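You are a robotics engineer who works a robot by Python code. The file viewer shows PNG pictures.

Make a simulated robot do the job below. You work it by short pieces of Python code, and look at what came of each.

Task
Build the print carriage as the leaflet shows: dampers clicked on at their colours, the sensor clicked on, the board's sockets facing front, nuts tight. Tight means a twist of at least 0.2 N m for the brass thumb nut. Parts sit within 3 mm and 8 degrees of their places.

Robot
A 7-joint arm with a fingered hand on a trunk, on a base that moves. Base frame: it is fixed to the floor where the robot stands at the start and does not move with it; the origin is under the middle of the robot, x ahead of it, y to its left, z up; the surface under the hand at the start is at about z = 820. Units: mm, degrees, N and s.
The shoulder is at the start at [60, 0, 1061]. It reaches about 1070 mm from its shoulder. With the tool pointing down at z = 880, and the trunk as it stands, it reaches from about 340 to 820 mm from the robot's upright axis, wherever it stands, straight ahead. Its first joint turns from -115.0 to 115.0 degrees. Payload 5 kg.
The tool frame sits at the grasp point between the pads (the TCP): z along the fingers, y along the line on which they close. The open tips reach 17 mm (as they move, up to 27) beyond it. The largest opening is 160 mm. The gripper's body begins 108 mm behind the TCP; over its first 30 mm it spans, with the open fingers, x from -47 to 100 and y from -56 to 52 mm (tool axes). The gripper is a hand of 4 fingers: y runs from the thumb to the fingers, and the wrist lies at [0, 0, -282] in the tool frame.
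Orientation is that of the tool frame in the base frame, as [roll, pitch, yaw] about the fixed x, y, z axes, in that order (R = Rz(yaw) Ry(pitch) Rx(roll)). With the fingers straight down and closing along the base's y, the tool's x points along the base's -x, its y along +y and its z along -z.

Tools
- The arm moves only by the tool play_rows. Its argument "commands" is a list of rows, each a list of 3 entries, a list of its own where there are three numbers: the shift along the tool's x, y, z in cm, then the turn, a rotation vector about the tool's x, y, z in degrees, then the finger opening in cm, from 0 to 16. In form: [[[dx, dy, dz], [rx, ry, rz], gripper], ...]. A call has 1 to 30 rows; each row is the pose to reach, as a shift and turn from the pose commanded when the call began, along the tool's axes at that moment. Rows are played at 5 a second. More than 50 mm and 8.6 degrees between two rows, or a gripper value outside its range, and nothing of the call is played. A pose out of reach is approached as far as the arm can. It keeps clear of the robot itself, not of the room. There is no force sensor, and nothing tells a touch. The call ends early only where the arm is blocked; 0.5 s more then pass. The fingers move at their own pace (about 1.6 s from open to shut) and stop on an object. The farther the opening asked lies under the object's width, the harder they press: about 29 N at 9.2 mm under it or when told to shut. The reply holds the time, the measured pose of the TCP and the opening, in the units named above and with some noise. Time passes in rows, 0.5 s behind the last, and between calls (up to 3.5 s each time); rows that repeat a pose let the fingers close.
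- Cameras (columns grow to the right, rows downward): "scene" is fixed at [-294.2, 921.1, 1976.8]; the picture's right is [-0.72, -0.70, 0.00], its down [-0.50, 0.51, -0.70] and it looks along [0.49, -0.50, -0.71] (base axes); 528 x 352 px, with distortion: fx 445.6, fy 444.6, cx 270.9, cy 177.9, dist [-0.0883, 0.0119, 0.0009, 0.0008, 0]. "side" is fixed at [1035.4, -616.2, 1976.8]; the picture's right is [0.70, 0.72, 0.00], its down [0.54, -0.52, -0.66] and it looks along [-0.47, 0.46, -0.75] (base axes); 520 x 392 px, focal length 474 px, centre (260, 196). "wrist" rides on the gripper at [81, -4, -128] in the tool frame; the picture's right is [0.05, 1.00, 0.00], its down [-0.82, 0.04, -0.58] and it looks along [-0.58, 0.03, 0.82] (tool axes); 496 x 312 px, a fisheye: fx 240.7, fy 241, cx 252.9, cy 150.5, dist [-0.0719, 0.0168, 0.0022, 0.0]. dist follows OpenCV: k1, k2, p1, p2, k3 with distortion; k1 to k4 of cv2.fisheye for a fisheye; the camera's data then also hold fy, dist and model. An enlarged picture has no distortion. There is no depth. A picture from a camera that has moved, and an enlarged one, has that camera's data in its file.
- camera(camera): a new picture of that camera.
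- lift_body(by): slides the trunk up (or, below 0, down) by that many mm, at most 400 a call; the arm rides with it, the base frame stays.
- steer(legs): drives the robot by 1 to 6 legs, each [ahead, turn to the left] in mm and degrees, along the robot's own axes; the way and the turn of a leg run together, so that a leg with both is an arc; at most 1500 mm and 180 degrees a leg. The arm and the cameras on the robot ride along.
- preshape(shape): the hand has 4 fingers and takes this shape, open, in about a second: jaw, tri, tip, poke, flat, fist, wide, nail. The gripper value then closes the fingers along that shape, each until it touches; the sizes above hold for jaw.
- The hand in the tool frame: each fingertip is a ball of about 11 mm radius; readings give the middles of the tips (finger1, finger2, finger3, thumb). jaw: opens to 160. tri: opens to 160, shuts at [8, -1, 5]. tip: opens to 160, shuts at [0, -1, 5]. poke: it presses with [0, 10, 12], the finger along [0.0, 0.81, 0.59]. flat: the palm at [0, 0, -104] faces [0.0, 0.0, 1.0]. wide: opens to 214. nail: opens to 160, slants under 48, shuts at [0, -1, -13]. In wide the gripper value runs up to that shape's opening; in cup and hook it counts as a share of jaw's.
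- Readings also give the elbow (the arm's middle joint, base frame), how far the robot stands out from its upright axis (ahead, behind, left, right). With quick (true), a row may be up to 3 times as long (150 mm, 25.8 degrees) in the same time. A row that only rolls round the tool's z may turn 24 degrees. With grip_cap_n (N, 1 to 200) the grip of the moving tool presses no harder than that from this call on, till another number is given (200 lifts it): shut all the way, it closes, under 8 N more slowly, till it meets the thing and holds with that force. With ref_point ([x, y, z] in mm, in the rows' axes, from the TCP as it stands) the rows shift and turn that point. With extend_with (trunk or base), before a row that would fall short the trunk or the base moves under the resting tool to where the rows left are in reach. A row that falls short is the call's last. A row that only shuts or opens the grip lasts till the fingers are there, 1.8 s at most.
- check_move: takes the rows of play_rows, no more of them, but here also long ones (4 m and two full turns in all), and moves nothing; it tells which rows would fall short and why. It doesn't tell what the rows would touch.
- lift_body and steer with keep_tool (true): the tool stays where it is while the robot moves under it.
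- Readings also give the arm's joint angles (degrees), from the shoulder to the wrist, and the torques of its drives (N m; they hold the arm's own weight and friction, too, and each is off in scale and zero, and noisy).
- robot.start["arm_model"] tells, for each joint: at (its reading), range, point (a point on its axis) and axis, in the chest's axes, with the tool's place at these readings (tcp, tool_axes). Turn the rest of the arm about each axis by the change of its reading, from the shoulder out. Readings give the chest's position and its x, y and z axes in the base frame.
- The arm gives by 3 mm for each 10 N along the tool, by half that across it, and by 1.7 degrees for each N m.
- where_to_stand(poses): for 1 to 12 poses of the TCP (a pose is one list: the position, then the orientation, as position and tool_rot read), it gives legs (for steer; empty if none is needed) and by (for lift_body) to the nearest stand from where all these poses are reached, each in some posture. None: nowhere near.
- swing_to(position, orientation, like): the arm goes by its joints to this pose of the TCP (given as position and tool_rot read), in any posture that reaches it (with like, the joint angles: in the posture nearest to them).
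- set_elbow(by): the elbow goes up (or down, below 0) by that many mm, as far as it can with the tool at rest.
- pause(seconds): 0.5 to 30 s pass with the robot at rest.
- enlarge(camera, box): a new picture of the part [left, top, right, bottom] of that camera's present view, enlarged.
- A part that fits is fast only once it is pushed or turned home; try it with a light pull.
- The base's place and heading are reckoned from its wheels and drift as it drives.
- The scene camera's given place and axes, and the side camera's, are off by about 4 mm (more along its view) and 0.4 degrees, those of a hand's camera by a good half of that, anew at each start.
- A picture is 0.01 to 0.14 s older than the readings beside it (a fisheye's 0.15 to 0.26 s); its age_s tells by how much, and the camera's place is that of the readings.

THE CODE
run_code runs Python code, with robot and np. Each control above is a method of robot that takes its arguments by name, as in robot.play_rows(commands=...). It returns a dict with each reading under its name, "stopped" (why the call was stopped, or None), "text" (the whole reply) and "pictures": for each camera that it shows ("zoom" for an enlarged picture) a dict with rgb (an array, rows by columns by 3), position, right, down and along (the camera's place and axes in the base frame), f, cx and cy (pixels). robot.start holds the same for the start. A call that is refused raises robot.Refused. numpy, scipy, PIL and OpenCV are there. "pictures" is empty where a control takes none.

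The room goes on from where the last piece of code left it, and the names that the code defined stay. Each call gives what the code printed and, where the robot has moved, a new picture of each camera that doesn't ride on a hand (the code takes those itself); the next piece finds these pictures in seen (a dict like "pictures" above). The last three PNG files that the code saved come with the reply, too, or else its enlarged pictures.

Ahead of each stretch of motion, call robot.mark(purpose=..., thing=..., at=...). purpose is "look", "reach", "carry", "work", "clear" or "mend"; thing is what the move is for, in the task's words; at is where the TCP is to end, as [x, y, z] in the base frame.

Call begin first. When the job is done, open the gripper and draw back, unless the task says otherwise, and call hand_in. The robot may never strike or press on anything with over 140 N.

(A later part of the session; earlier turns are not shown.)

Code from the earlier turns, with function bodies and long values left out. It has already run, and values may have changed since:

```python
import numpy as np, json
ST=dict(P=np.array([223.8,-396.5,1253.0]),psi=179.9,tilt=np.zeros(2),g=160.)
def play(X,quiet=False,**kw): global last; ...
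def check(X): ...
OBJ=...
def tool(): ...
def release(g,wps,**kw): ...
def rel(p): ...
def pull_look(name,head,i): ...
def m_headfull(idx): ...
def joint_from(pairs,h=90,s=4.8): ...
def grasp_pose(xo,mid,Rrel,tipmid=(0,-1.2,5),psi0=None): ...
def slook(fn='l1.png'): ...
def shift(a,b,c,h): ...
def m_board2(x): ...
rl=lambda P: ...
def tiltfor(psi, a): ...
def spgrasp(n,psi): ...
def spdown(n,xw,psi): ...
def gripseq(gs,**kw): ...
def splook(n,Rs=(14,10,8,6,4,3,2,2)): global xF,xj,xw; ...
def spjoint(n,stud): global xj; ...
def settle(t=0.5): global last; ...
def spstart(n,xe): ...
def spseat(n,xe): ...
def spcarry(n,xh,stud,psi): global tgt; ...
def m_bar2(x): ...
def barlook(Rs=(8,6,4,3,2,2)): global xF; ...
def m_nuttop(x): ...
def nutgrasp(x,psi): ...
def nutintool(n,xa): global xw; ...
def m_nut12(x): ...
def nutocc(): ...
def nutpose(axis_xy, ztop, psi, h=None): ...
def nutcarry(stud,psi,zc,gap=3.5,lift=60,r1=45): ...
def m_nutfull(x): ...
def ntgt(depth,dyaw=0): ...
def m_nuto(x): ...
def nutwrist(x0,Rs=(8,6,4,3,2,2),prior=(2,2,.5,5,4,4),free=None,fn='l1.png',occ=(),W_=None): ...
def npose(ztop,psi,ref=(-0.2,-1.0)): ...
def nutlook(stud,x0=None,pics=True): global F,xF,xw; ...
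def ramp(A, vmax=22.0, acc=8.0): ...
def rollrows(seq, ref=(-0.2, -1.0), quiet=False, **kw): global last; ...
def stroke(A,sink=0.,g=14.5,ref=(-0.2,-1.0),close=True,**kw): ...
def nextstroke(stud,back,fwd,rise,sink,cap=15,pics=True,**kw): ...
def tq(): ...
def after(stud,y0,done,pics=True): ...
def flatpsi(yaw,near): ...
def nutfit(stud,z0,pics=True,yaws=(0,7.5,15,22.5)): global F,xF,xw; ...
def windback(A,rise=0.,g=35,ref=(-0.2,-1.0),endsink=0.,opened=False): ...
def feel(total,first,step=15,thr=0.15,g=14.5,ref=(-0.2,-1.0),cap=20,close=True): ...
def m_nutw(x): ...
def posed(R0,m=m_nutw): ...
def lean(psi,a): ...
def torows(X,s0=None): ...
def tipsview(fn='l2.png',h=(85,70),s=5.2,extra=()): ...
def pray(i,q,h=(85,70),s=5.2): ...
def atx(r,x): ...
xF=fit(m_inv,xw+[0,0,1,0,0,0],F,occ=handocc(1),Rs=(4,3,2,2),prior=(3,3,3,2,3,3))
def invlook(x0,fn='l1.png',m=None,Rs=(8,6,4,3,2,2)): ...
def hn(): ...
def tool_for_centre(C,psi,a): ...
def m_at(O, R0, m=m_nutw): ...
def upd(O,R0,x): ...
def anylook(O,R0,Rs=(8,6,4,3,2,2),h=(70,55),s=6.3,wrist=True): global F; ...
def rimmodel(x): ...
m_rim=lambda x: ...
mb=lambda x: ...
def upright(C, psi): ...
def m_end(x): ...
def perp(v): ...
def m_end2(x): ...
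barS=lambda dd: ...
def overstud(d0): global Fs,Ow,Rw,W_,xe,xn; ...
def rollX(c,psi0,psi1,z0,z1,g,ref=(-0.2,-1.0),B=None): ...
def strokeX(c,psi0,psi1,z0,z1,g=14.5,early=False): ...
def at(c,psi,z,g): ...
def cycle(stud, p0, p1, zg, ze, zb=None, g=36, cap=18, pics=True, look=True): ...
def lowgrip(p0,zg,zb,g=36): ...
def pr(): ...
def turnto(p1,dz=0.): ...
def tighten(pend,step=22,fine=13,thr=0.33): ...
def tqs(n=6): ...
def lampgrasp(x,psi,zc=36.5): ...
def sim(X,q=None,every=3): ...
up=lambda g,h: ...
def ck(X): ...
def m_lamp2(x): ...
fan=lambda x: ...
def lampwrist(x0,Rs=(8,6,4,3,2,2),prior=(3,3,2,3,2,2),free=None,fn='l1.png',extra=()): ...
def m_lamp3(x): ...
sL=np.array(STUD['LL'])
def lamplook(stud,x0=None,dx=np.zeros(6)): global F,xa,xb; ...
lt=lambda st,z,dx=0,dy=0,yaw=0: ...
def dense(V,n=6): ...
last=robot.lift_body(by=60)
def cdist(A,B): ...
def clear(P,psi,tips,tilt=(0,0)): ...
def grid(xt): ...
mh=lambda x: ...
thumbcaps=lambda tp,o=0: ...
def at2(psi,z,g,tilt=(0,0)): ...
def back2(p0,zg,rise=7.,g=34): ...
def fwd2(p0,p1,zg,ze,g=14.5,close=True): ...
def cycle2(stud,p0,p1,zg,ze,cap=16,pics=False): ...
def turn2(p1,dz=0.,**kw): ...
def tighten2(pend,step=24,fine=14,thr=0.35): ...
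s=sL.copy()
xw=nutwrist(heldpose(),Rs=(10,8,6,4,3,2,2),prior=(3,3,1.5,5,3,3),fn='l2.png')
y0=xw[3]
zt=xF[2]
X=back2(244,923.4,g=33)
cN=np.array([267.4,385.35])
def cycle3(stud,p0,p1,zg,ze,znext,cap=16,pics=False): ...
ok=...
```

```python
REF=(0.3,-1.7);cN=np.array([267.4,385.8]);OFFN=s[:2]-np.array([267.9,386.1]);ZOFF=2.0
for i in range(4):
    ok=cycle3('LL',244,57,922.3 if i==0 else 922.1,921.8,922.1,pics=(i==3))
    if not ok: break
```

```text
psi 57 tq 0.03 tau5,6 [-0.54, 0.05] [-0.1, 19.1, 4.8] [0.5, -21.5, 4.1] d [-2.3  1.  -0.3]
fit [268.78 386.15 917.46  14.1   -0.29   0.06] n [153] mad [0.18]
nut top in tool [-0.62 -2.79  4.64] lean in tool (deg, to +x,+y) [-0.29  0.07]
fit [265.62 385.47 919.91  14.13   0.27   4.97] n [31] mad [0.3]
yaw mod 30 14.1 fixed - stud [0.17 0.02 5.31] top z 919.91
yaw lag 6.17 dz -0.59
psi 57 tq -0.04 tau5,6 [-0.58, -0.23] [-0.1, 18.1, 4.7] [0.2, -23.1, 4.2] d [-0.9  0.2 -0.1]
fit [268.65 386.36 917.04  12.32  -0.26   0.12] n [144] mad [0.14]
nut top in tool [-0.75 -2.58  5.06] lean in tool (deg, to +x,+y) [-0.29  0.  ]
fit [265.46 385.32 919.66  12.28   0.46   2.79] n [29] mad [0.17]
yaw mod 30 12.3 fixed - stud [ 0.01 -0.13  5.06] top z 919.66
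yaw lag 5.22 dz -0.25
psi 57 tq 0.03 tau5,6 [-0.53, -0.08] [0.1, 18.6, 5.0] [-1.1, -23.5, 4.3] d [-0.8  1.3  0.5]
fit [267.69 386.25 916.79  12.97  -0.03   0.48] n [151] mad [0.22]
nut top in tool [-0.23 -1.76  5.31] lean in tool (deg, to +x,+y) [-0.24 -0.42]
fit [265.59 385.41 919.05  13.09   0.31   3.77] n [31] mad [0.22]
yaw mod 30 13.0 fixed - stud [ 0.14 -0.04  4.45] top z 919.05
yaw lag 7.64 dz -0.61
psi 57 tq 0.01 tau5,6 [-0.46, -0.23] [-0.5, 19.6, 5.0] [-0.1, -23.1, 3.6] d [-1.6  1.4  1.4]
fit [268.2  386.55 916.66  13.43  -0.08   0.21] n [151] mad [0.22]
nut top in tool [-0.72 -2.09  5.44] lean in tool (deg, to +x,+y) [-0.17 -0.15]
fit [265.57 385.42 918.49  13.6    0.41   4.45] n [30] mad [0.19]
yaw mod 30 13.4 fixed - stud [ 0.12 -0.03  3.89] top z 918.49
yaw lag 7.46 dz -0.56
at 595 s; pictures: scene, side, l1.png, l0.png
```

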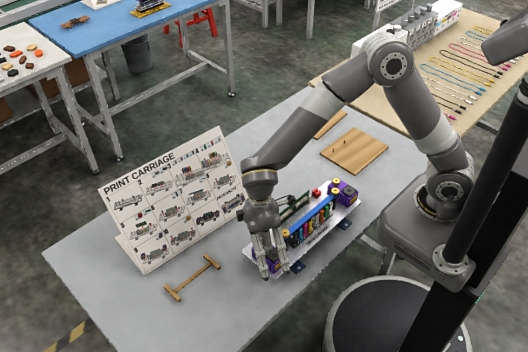

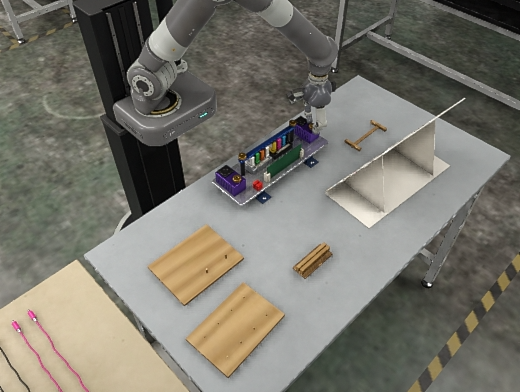

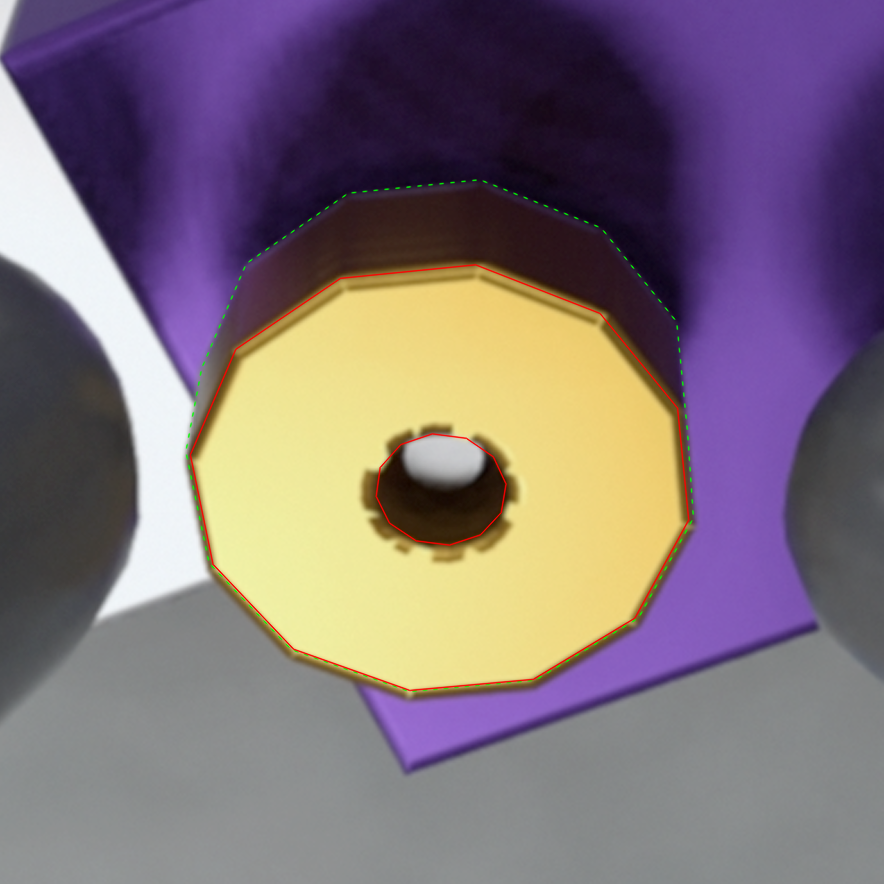

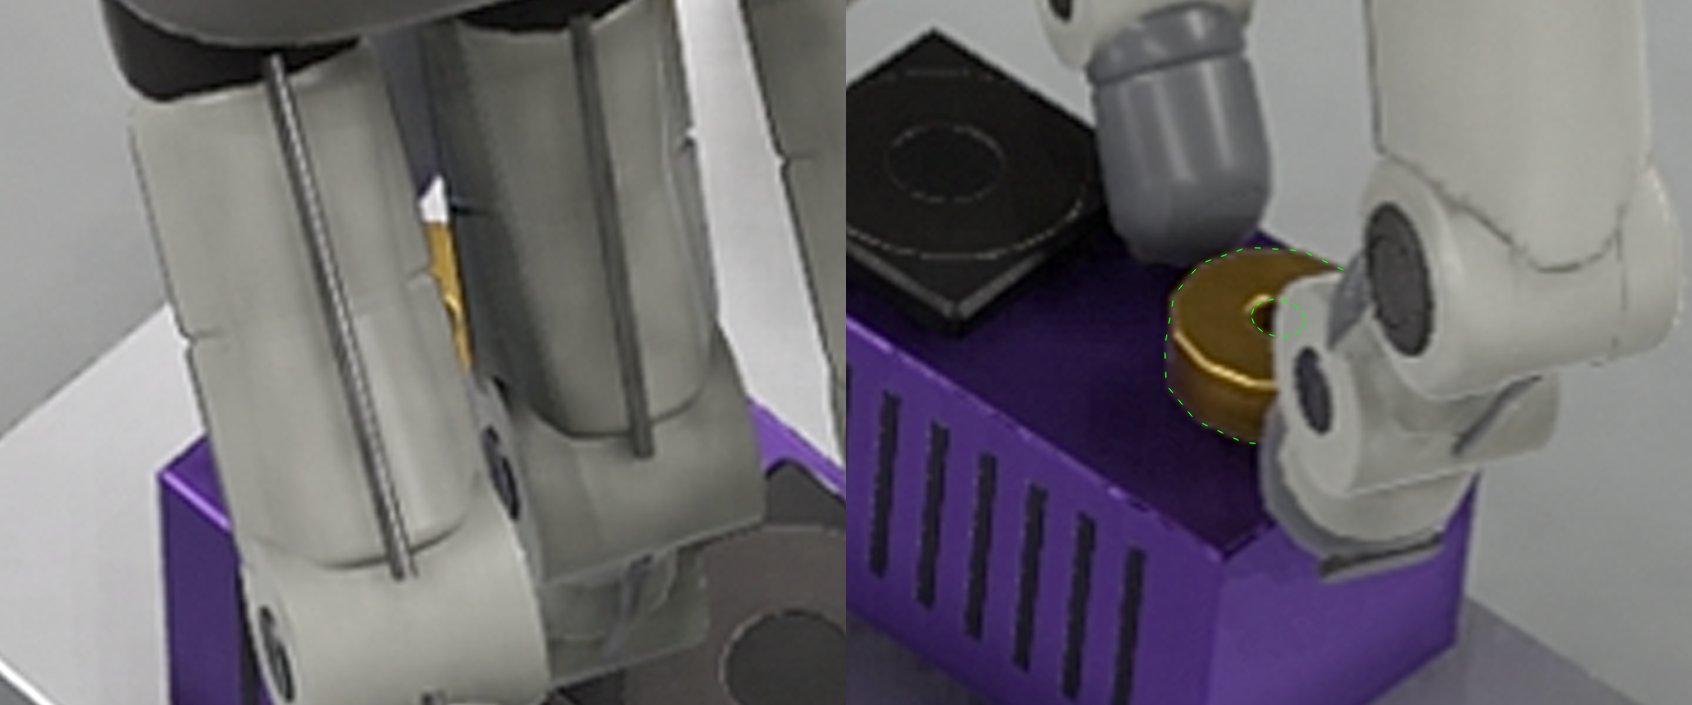

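```python
REF=(0.3,-1.7);cN=np.array([267.6,385.9])
ok=cycle3('LL',244,57,922.0,921.7,921.3,pics=False)
if ok:
    X=fwd2(244,160,921.3,921.0);X[0,:3]=ST['P'];y0=xw[3];play(X,grip_cap_n=24,quiet=True);pr()
    OFFN=s[:2]-cN;ZOFF=0.3;nutfit('LL',917.75);print('yaw lag',round((xw[3]-(y0-84)+15)%30-15,2))
```

```text
psi 57 tq 0.04 tau5,6 [-0.52, -0.63] [-0.5, 18.5, 5.1] [0.2, -23.1, 3.7] d [-1.4  0.9  1.2]
fit [267.83 386.13 913.88  13.59   0.01   0.33] n [150] mad [0.2]
nut top in tool [-0.01 -1.81  7.42] lean in tool (deg, to +x,+y) [-0.14 -0.3 ]
fit [265.47 385.34 918.2   13.74   0.5    3.03] n [32] mad [0.23]
yaw mod 30 13.6 fixed - stud [ 0.02 -0.11  3.6 ] top z 918.2
yaw lag 7.16 dz -0.29
psi 160 tq 0.01 tau5,6 [0.03, -0.31] [0.4, 18.9, 6.6] [-0.5, -23.0, 3.7] d [-1.3  0.1  1.9]
fit [267.19 386.52 918.09  -3.99  -0.1   -0.04] n [100] mad [0.04]
nut top in tool [ 0.89 -1.26  2.91] lean in tool (deg, to +x,+y) [0.07 0.07]
fit [265.56 385.41 917.79  -4.03  -0.14  -0.79] n [43, 31] mad [0.24, 0.27]
yaw mod 30 26.0 fixed - stud [ 0.11 -0.04  3.19] top z 917.79
yaw lag 6.42
at 603 s; pictures: scene, side, l1.png, l0.png
```

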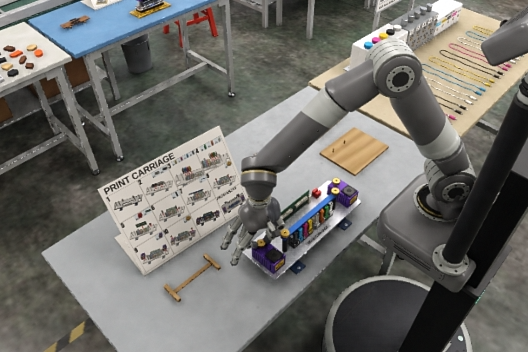

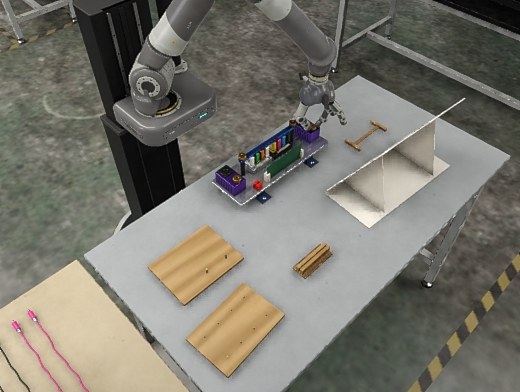

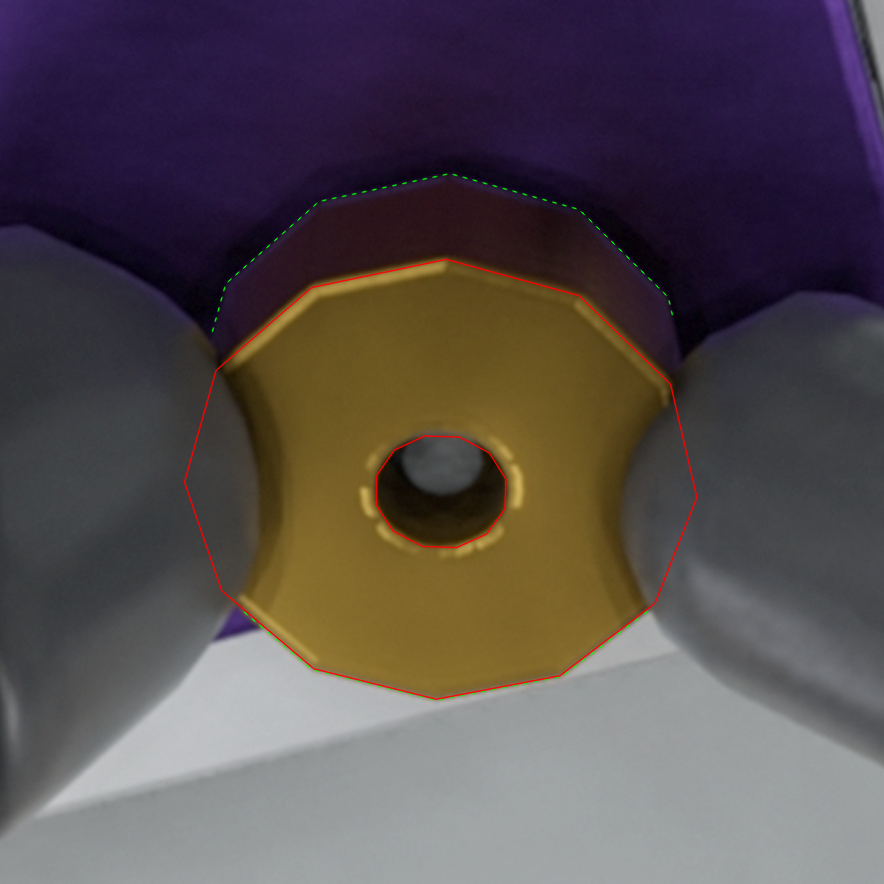

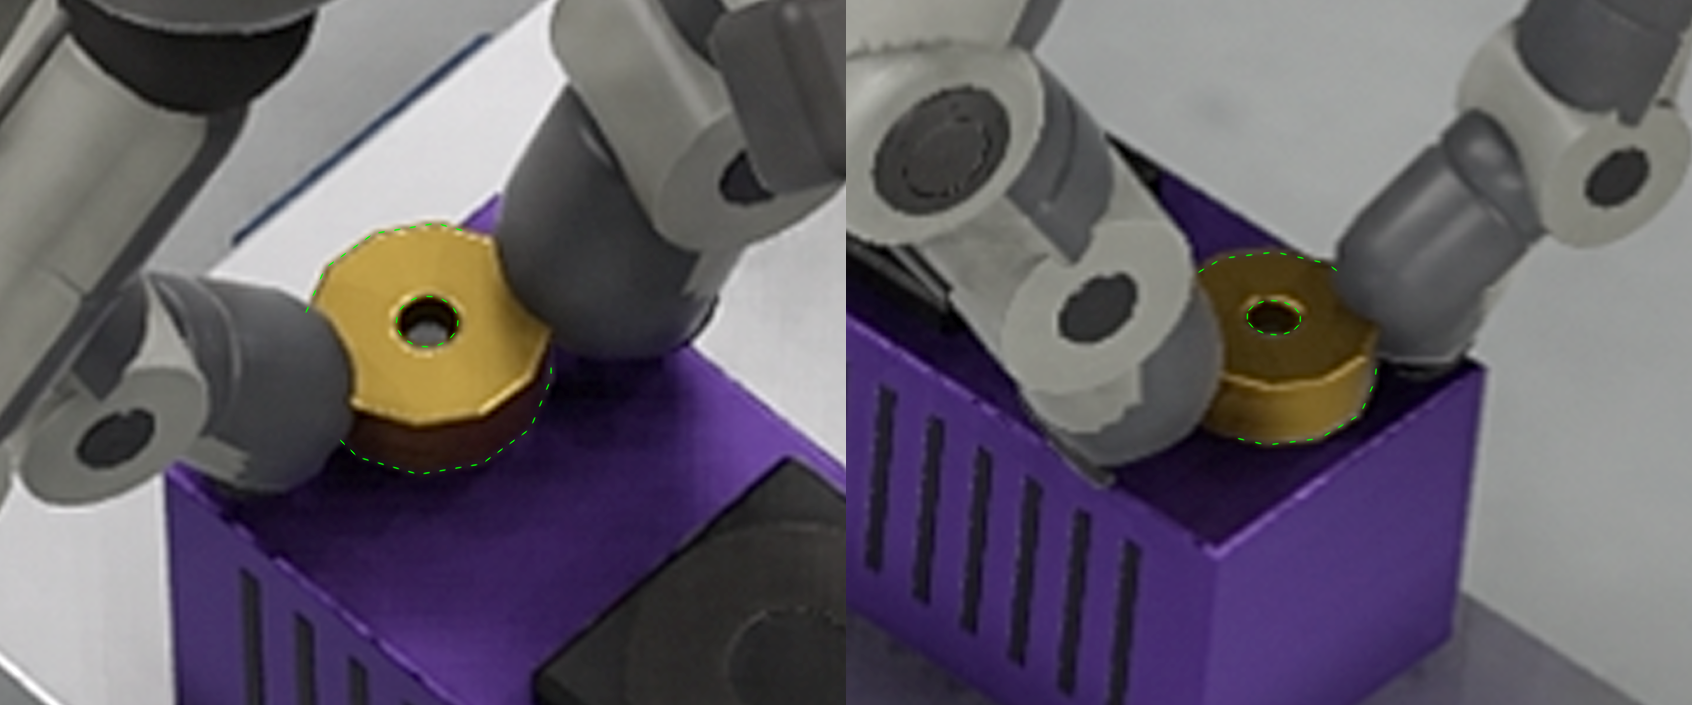

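```python
cN=np.array([267.3,386.3]);REF=(0.3,-1.4);OFFN=s[:2]-cN;ZOFF=-0.2
ok=True
while ok and tq()<0.36 and ST['psi']>58:
    ok=turn2(max(57,ST['psi']-(24 if tq()<0.12 else 14)));nutfit('LL',917.55,pics=False)
    P,R=tool();t=R.T@(xw[:3]-P)
    if abs(t[0])>2.6: print('creeping');break
nutfit('LL',917.5,pics=True)
```

```text
psi 136 tq 0.05 tau5,6 [0.13, -0.27] [0.4, 18.9, 6.6] [-0.5, -23.0, 3.7] d [-1.2  0.4  2. ]
fit [267.03 386.75 918.09   3.16  -0.11  -0.13] n [96] mad [0.05]
nut top in tool [ 0.8  -1.26  2.91] lean in tool (deg, to +x,+y) [ 0.17 -0.01]
fit [265.42 385.48 917.61   3.22   1.15  -0.04] n [43, 35] mad [0.23, 0.33]
yaw mod 30 3.2 fixed - stud [-0.03  0.03  3.01] top z 917.61
psi 112 tq 0.1 tau5,6 [0.08, -0.16] [0.4, 18.9, 6.6] [-0.3, -22.3, 2.7] d [-1.2  0.6  2.2]
fit [267.23 386.98 917.98  12.42   0.04  -0.05] n [96] mad [0.04]
nut top in tool [ 0.96 -1.21  3.02] lean in tool (deg, to +x,+y) [-0.01 -0.06]
fit [265.45 385.42 917.54  12.61  -0.09  -2.51] n [44, 31] mad [0.21, 0.3]
yaw mod 30 12.4 fixed - stud [-0.   -0.03  2.94] top z 917.54
psi 88 tq 0.17 tau5,6 [-0.14, -0.38] [0.4, 18.9, 6.6] [-0.3, -22.3, 2.7] d [-0.9 -0.2  0.9]
fit [267.48 386.68 917.32  -4.44  -0.12   0.09] n [96] mad [0.05]
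nut top in tool [ 0.68 -1.24  3.68] lean in tool (deg, to +x,+y) [0.13 0.09]
fit [265.45 385.32 917.61  -4.11   0.09  -2.13] n [40, 33] mad [0.25, 0.35]
yaw mod 30 25.6 fixed - stud [-0.   -0.13  3.01] top z 917.61
psi 74 tq 0.28 tau5,6 [0.16, -0.44] [-0.6, 18.4, 5.2] [-0.3, -22.3, 2.7] d [-1.   2.   3.8]
fit [270.38 384.16 915.47  -1.5    0.02  -0.  ] n [56] mad [0.5]
nut top in tool [-0.91  2.15  5.53] lean in tool (deg, to +x,+y) [-0.02  0.  ]
fit [265.52 385.43 917.59  -6.95  -0.16  -0.14] n [24, 19] mad [0.27, 0.25]
yaw mod 30 28.5 fixed - stud [ 0.07 -0.02  2.99] top z 917.59
psi 60 tq 0.22 tau5,6 [-0.23, -0.02] [0.1, 18.3, 5.3] [-0.3, -22.3, 2.7] d [0.2 1.3 5.6]
fit [266.65 385.36 912.59  11.51   0.09  -0.03] n [95] mad [0.12]
nut top in tool [-0.84 -1.5   8.41] lean in tool (deg, to +x,+y) [-0.1   0.02]
fit [265.5  385.31 918.35  11.38  -0.08   0.07] n [12] mad [0.18]
yaw mod 30 11.5 fixed - stud [ 0.05 -0.14  3.75] top z 918.35
psi 57 tq 0.08 tau5,6 [-0.14, -0.35] [-0.6, 20.0, 5.6] [0.6, -23.0, 4.2] d [-1.1  0.4  4.1]
fit [266.93 385.12 913.    12.24   0.12  -0.08] n [100] mad [0.13]
nut top in tool [-0.89 -1.06  8.  ] lean in tool (deg, to +x,+y) [-0.15  0.  ]
fit [265.57 385.26 919.43  12.08   0.06  -0.09] n [7] mad [0.2]
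yaw mod 30 12.2 fixed - stud [ 0.12 -0.19  4.83] top z 919.43
fit [266.93 385.11 912.99  12.22   0.11  -0.07] n [100] mad [0.14]
nut top in tool [-0.9  -1.06  8.01] lean in tool (deg, to +x,+y) [-0.14  0.  ]
fit [265.57 385.26 919.34  12.05   0.06  -0.09] n [7] mad [0.2]
yaw mod 30 12.2 fixed - stud [ 0.12 -0.19  4.74] top z 919.34
at 609 s; pictures: scene, side, l1.png, l0.png
```

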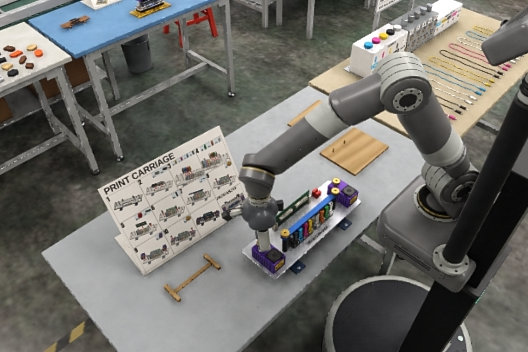

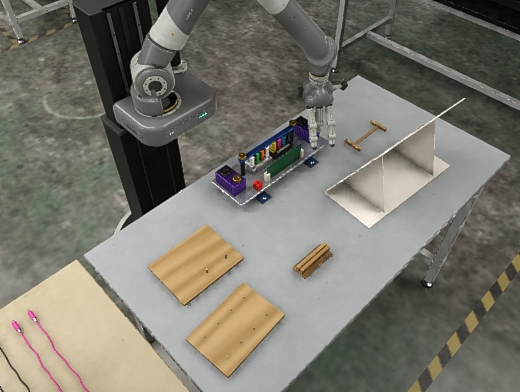

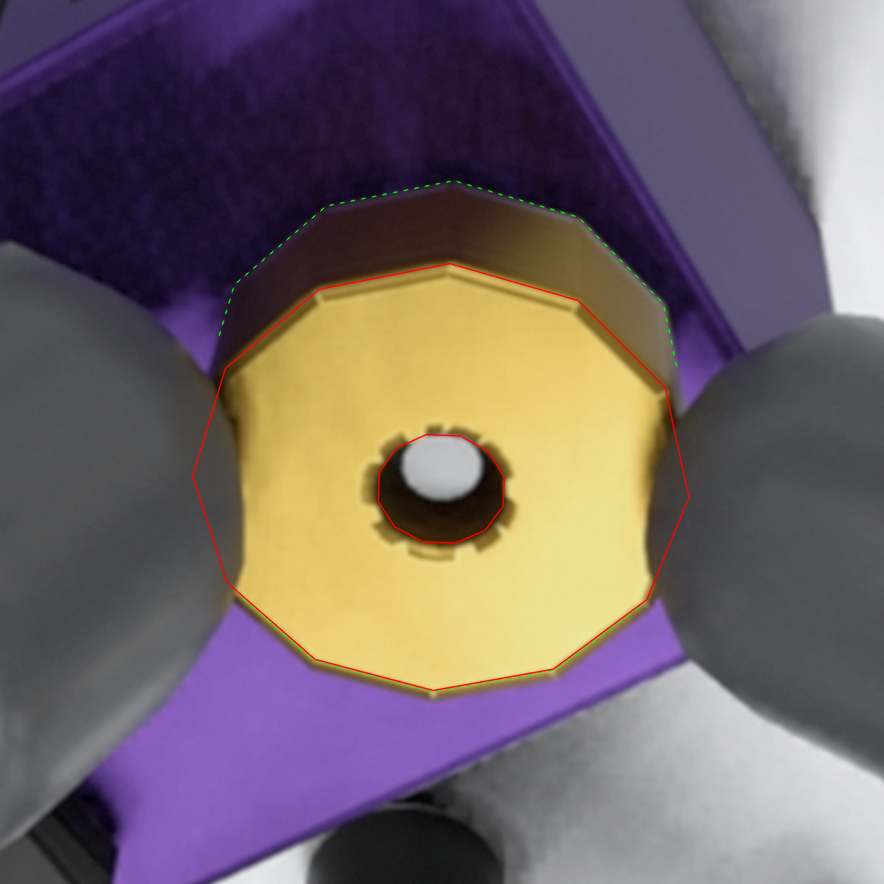

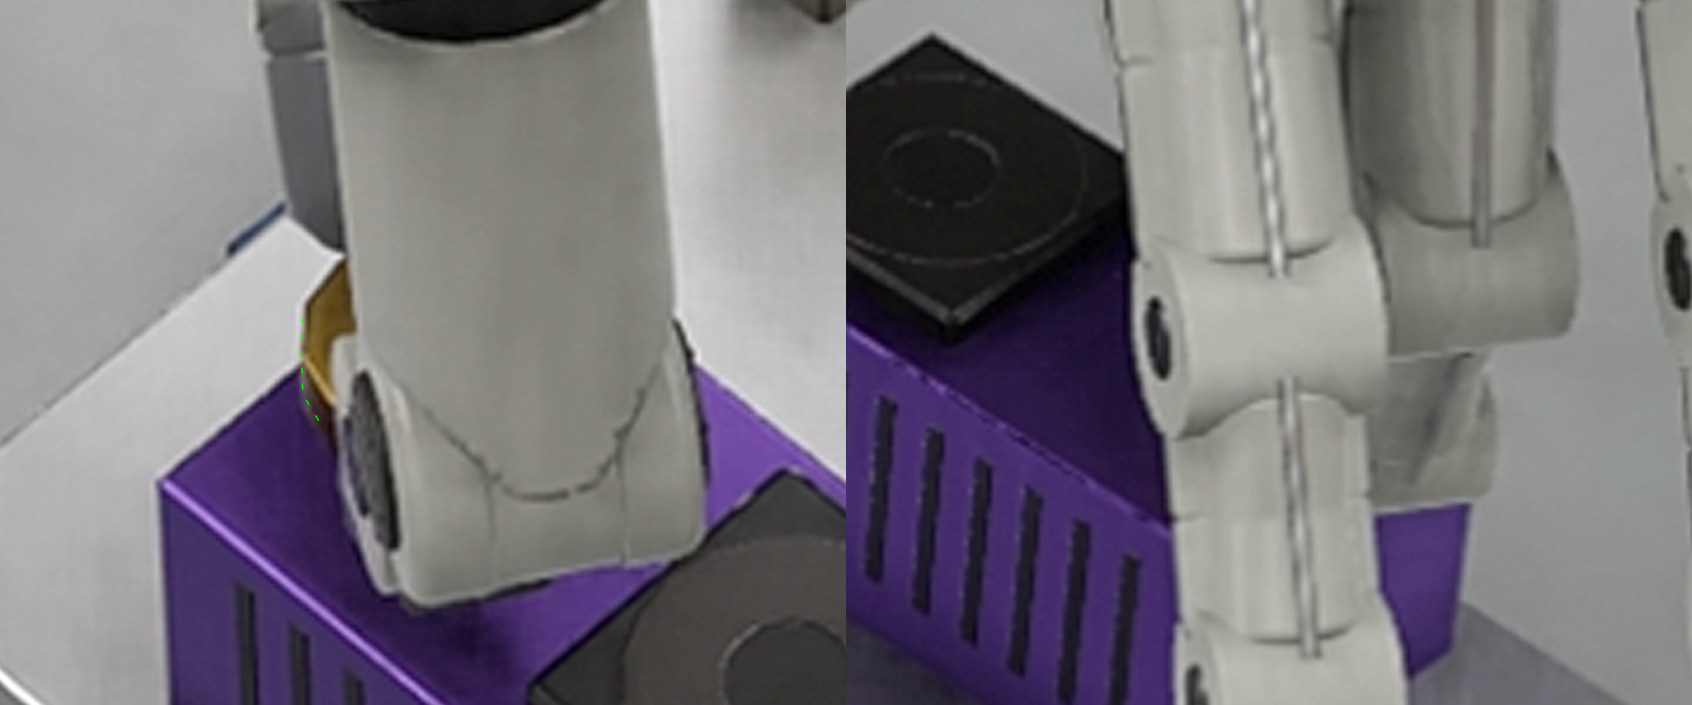

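```python
REF=(0,-1.2);cN=np.array([267.3,386.0]);OFFN=s[:2]-cN;ZOFF=0.5
X=back2(192,920.6,g=34);play(np.vstack([X,X[-1:]]))
nutfit('LL',917.5)
```

```text
rows 13 t 611.9 cmd [267.1 387.2 920.6] psi 192.0 g 34.0 | read-cmd [-0.6  1.2  0.5] rot [0.08 0.12 0.1 ] grip 34.0
  tips [[30.3, 124.3, -13.3], [-0.4, 27.4, 5.3], [-29.9, 125.1, -15.5], [0.7, -29.6, 4.7]] 
  q [-37.3, 28.5, 14.9, 110.4, -23.2, 49.4, -57.0] tau [0.63, -23.24, 1.19, -8.84, 0.1, -0.09, -0.14] cz 1145.5
fit [266.58 385.83 918.06  12.67  -0.09  -1.92] n [150] mad [0.18]
nut top in tool [ 0.73 -1.22  2.54] lean in tool (deg, to +x,+y) [1.86 0.48]
fit [265.65 385.02 917.78  12.84   4.82   0.1 ] n [14, 27] mad [0.24, 0.26]
yaw mod 30 12.7 fixed - stud [ 0.2  -0.43  3.18] top z 917.78
at 612 s; pictures: scene, side, l1.png, l0.png
```

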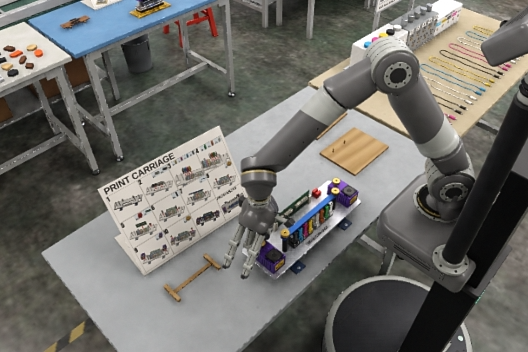

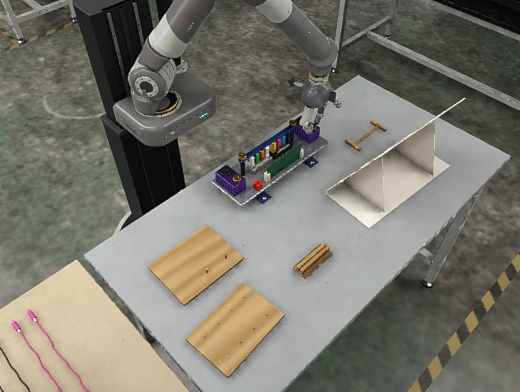

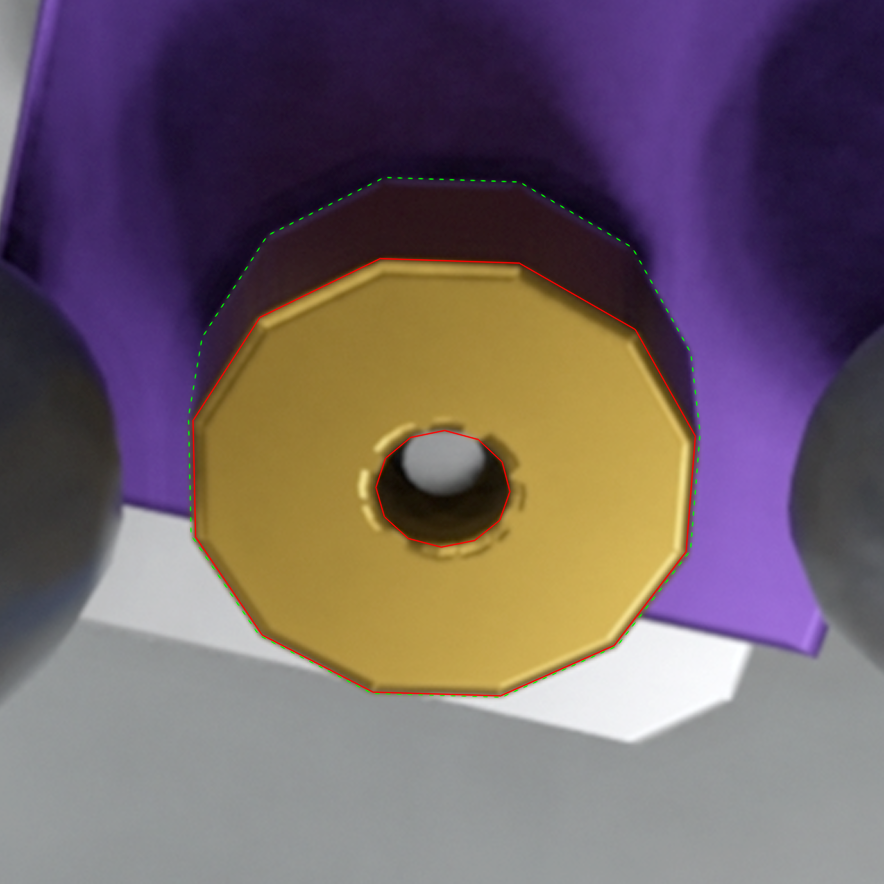

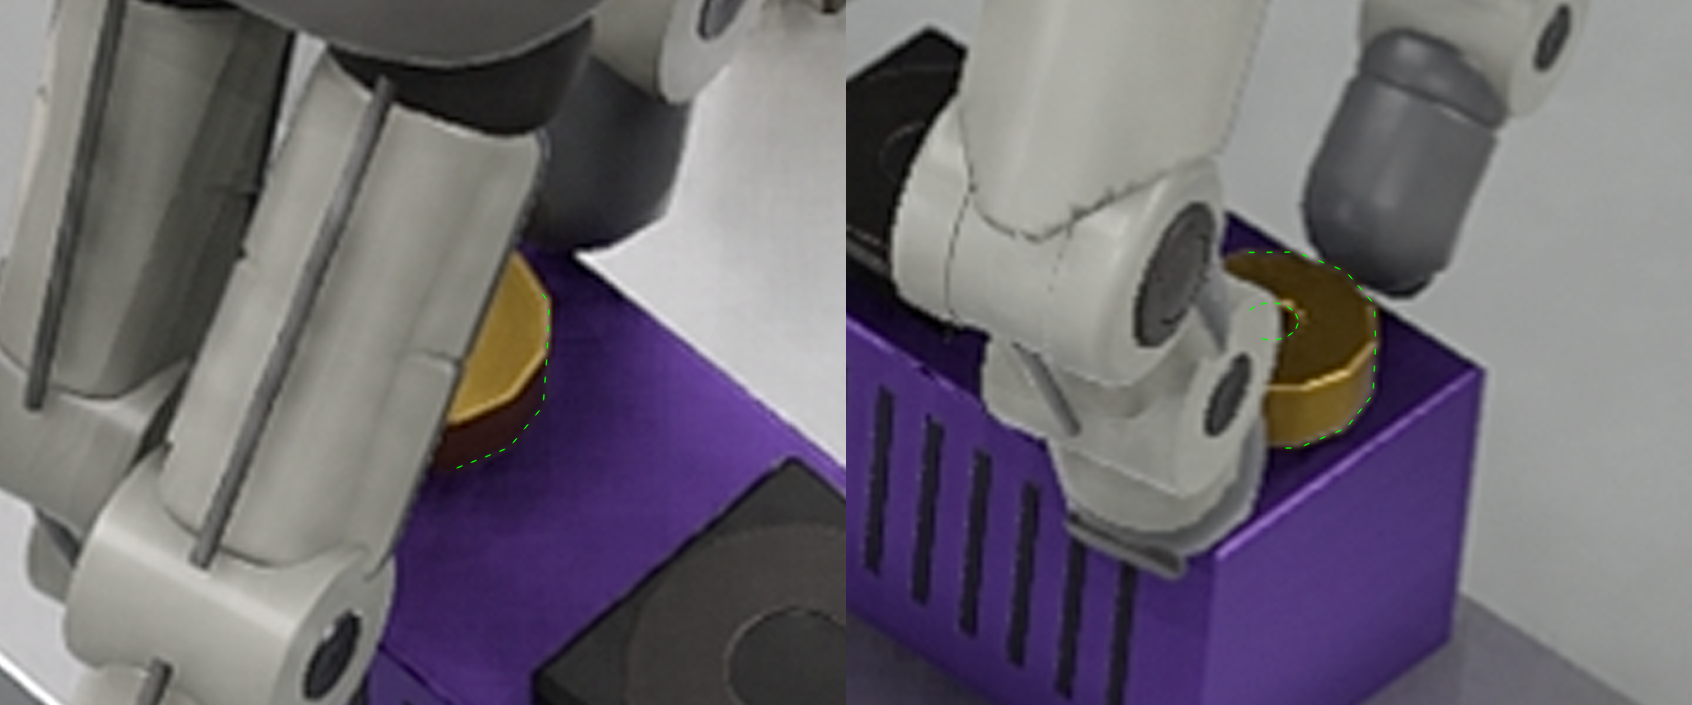

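```python
cN=np.array([266.9,385.95]);OFFN=s[:2]-cN;ZOFF=-0.3
play(np.array([at2(192,920.6,34),at2(192,920.6,14.5),at2(192,920.6,14.5)]),grip_cap_n=26,quiet=True);pr()
ok=True;first=True
while ok and tq()<0.36 and ST['psi']>130:
    ok=turn2(ST['psi']-(18 if first else 10));first=False;nutfit('LL',917.5,pics=False)
    e=np.array(last['position'])-ST['P']
    if e[2]>3.2: print('riding up');break
nutfit('LL',917.5,pics=True)
```

```text
psi 192 tq -0.09 tau5,6 [0.39, 0.26] [0.3, 19.2, 4.7] [-0.2, -24.3, 2.8] d [-0.5  1.2  0.1]
psi 174 tq 0.02 tau5,6 [0.31, -0.3] [0.3, 19.2, 4.7] [0.2, -22.3, 1.9] d [-0.3 -0.   1. ]
fit [266.61 386.06 919.02  12.64   0.01  -0.11] n [97] mad [0.03]
nut top in tool [ 0.3  -1.12  1.58] lean in tool (deg, to +x,+y) [ 0.11 -0.02]
fit [265.54 385.34 917.45  13.04  -0.13  -0.23] n [29, 27] mad [0.25, 0.31]
yaw mod 30 12.6 fixed - stud [ 0.09 -0.11  2.85] top z 917.45
psi 164 tq 0.21 tau5,6 [0.33, -0.14] [0.3, 19.2, 4.7] [0.2, -22.3, 1.9] d [-0.6  0.1  1.5]
fit [266.91 386.09 918.59  10.91  -0.04  -0.13] n [97] mad [0.05]
nut top in tool [ 0.03 -1.06  2.01] lean in tool (deg, to +x,+y) [0.13 0.  ]
fit [265.62 385.38 917.63  11.31  -0.17  -0.93] n [40, 33] mad [0.24, 0.19]
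yaw mod 30 10.9 fixed - stud [ 0.17 -0.07  3.03] top z 917.63
psi 154 tq 0.33 tau5,6 [0.37, -0.1] [-0.6, 19.6, 6.2] [0.2, -22.3, 1.9] d [-0.9  0.7  1.5]
fit [266.4  386.43 917.86   8.65  -0.1   -0.11] n [98] mad [0.04]
nut top in tool [ 0.66 -0.99  2.74] lean in tool (deg, to +x,+y) [0.14 0.05]
fit [265.48 385.45 917.53   8.57   0.18  -1.88] n [42, 35] mad [0.21, 0.32]
yaw mod 30 8.7 fixed - stud [0.03 0.   2.93] top z 917.53
psi 144 tq 0.39 tau5,6 [0.15, -0.11] [-0.6, 19.6, 6.2] [0.2, -22.3, 1.9] d [-0.5  0.8  2.9]
fit [266.5  386.57 917.78  30.93  -0.07  -0.05] n [90] mad [0.03]
nut top in tool [ 0.69 -0.93  2.82] lean in tool (deg, to +x,+y) [0.09 0.03]
fit [265.5  385.41 917.48  31.17  -0.08  -2.12] n [42, 32] mad [0.19, 0.27]
yaw mod 30 0.9 fixed - stud [ 0.05 -0.04  2.88] top z 917.48
fit [266.51 386.56 917.77   0.96  -0.07  -0.06] n [90] mad [0.03]
nut top in tool [ 0.68 -0.94  2.83] lean in tool (deg, to +x,+y) [0.09 0.02]
fit [265.49 385.42 917.47   1.18  -0.07  -2.26] n [42, 32] mad [0.17, 0.26]
yaw mod 30 1.0 fixed - stud [ 0.04 -0.03  2.87] top z 917.47
at 617 s; pictures: scene, side, l1.png, l0.png
```

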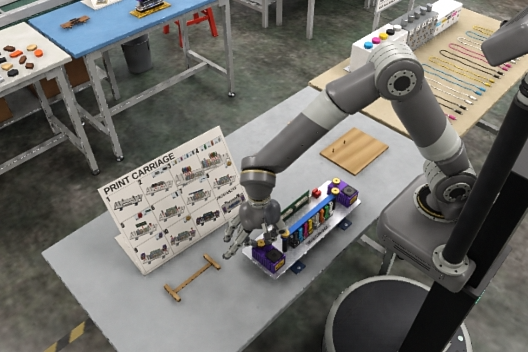

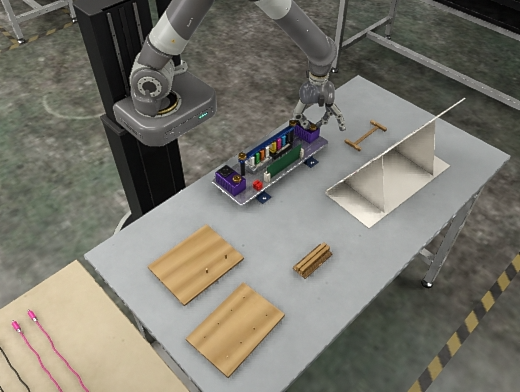

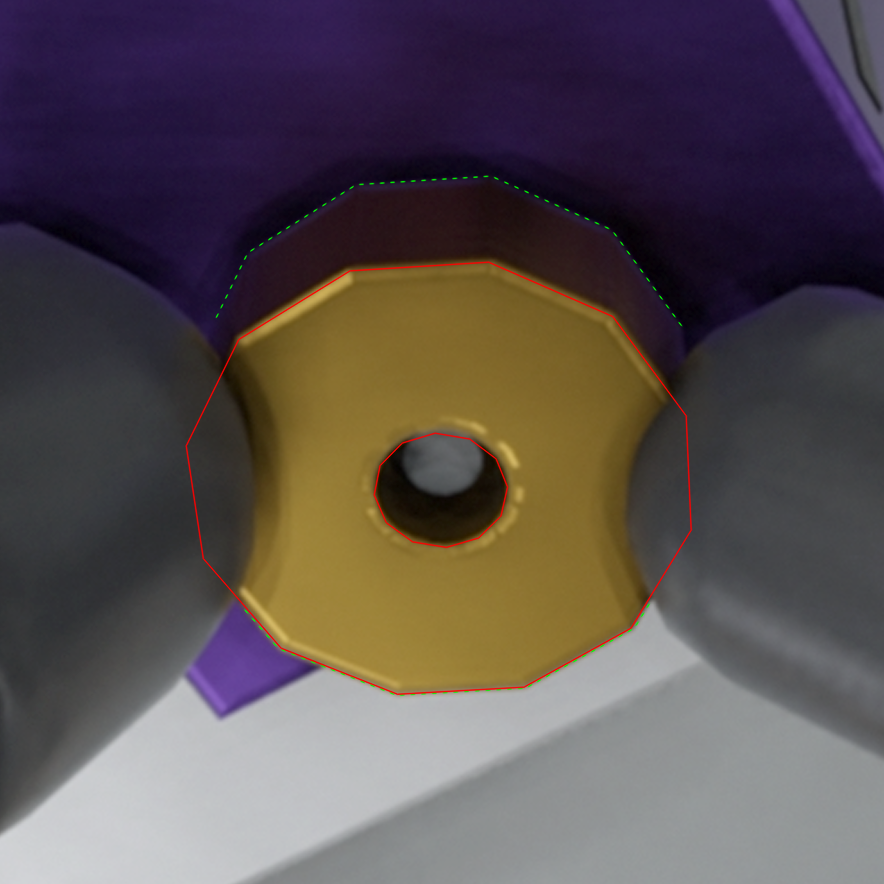

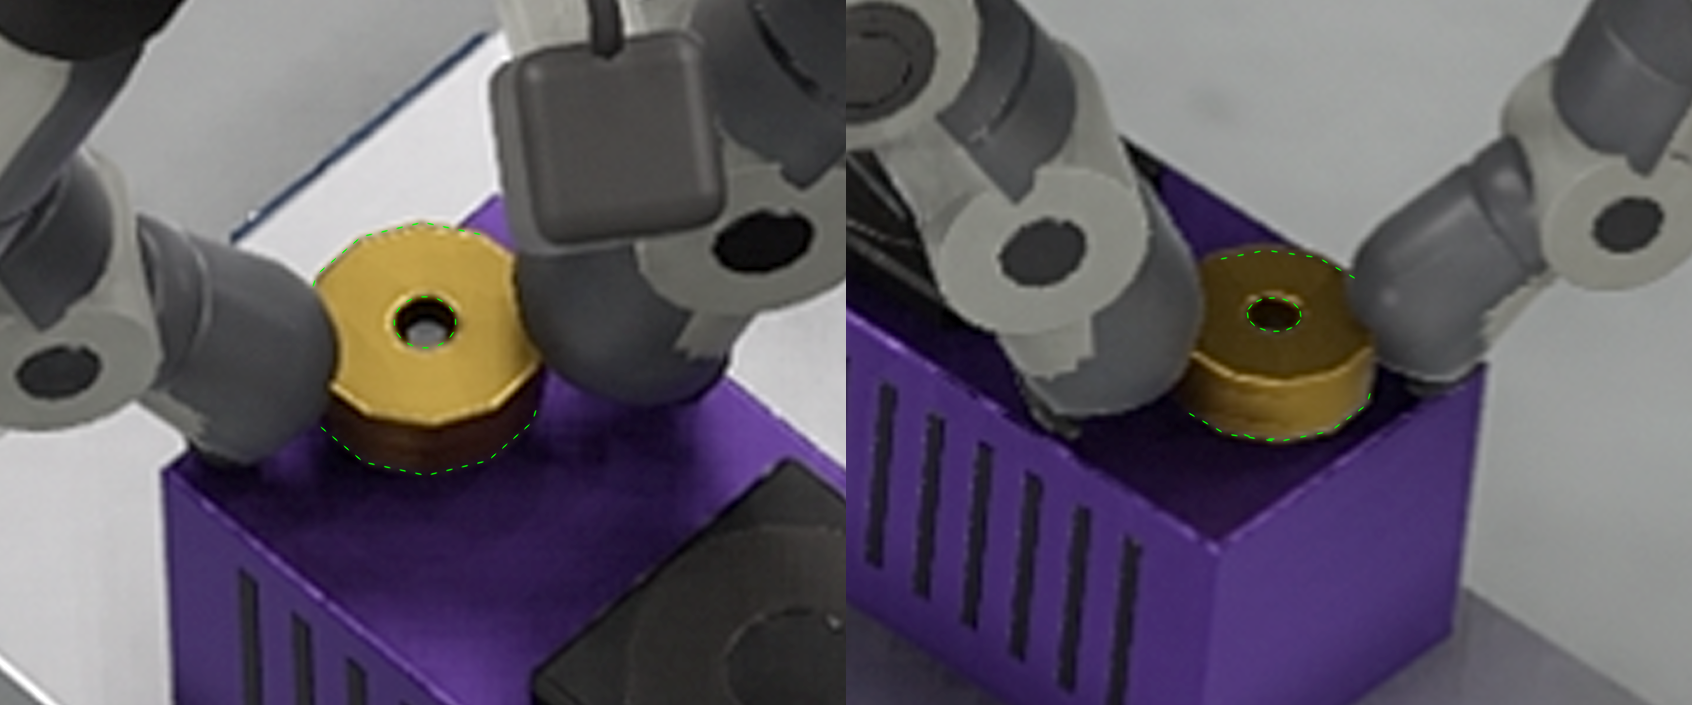

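```python
yLL=xw[3];P0=ST['P'].copy()
X=release(32,[dict(P=P0+[0.5,1,50],v=110,r=20),dict(P=P0+[-8,35,150],g=160)],v=180);print(X.round(0)[:,[0,1,2,3,6]].tolist())
if check(X):
    robot.mark(purpose='clear',thing='brass thumb nut',at=rl(X[-1,:3]))
    play(X[:1]);nutfit('LL',917.5,pics=False);print('yaw change on release',round((xw[3]-yLL+15)%30-15,1))
    play(X[1:])
OBJ['nutC']=(OBJ['nutC'][0],np.r_[sL[:2],917.5,xw[3],0,0])
```

```text
[[268.0, 387.0, 921.0, 144.0, 32.0], [268.0, 387.0, 924.0, 144.0, 32.0], [268.0, 387.0, 936.0, 144.0, 32.0], [268.0, 388.0, 954.0, 144.0, 32.0], [267.0, 391.0, 978.0, 144.0, 44.0], [266.0, 396.0, 993.0, 144.0, 61.0], [265.0, 400.0, 1007.0, 144.0, 79.0], [264.0, 405.0, 1021.0, 144.0, 96.0], [263.0, 410.0, 1034.0, 144.0, 114.0], [262.0, 414.0, 1048.0, 144.0, 131.0], [260.0, 418.0, 1061.0, 144.0, 147.0], [260.0, 421.0, 1068.0, 144.0, 157.0], [260.0, 422.0, 1071.0, 144.0, 160.0]]
13 every row is in reach
rows 1 t 617.8 cmd [267.6 386.9 920.6] psi 144.0 g 32.0 | read-cmd [-0.8 -0.   1.3] rot [-0.16  0.12  0.1 ] grip 31.3
  tips [[30.3, 108.9, -0.9], [0.0, 25.5, 6.5], [-29.9, 103.9, 0.1], [0.4, -26.9, 2.7]] 
  q [-45.9, 27.8, 4.6, 110.3, -16.1, 49.1, -14.6] tau [0.14, -23.77, -0.14, -8.72, -0.01, -0.2, -0.07] cz 1145.5
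fit [266.53 386.9  917.99   3.53  -1.33  -0.79] n [151] mad [0.11]
nut top in tool [ 0.86 -0.66  2.61] lean in tool (deg, to +x,+y) [1.42 0.61]
fit [265.57 385.39 917.65   3.42  -0.24  -0.32] n [56, 43] mad [0.31, 0.26]
yaw mod 30 3.5 fixed - stud [ 0.12 -0.06  3.05] top z 917.65
yaw change on release 2.6
rows 12 t 620.7 cmd [ 259.6  421.9 1070.6] psi 144.0 g 160.0 | read-cmd [-0.2  0.8  0.6] rot [-0.16  0.12  0.1 ] grip 143.4
  tips [[29.3, 124.8, -15.0], [0.5, 87.1, 6.1], [-29.7, 125.7, -15.1], [-1.0, -88.4, 5.1]] 
  q [-47.7, 19.0, 6.4, 98.4, -23.0, 74.1, -20.1] tau [0.4, -21.64, 0.06, -11.17, 0.07, -0.21, -0.11] cz 1145.5
at 621 s; pictures: scene, side, 1353_zoom.png, 1354_zoom.png, 1355_zoom.png
```

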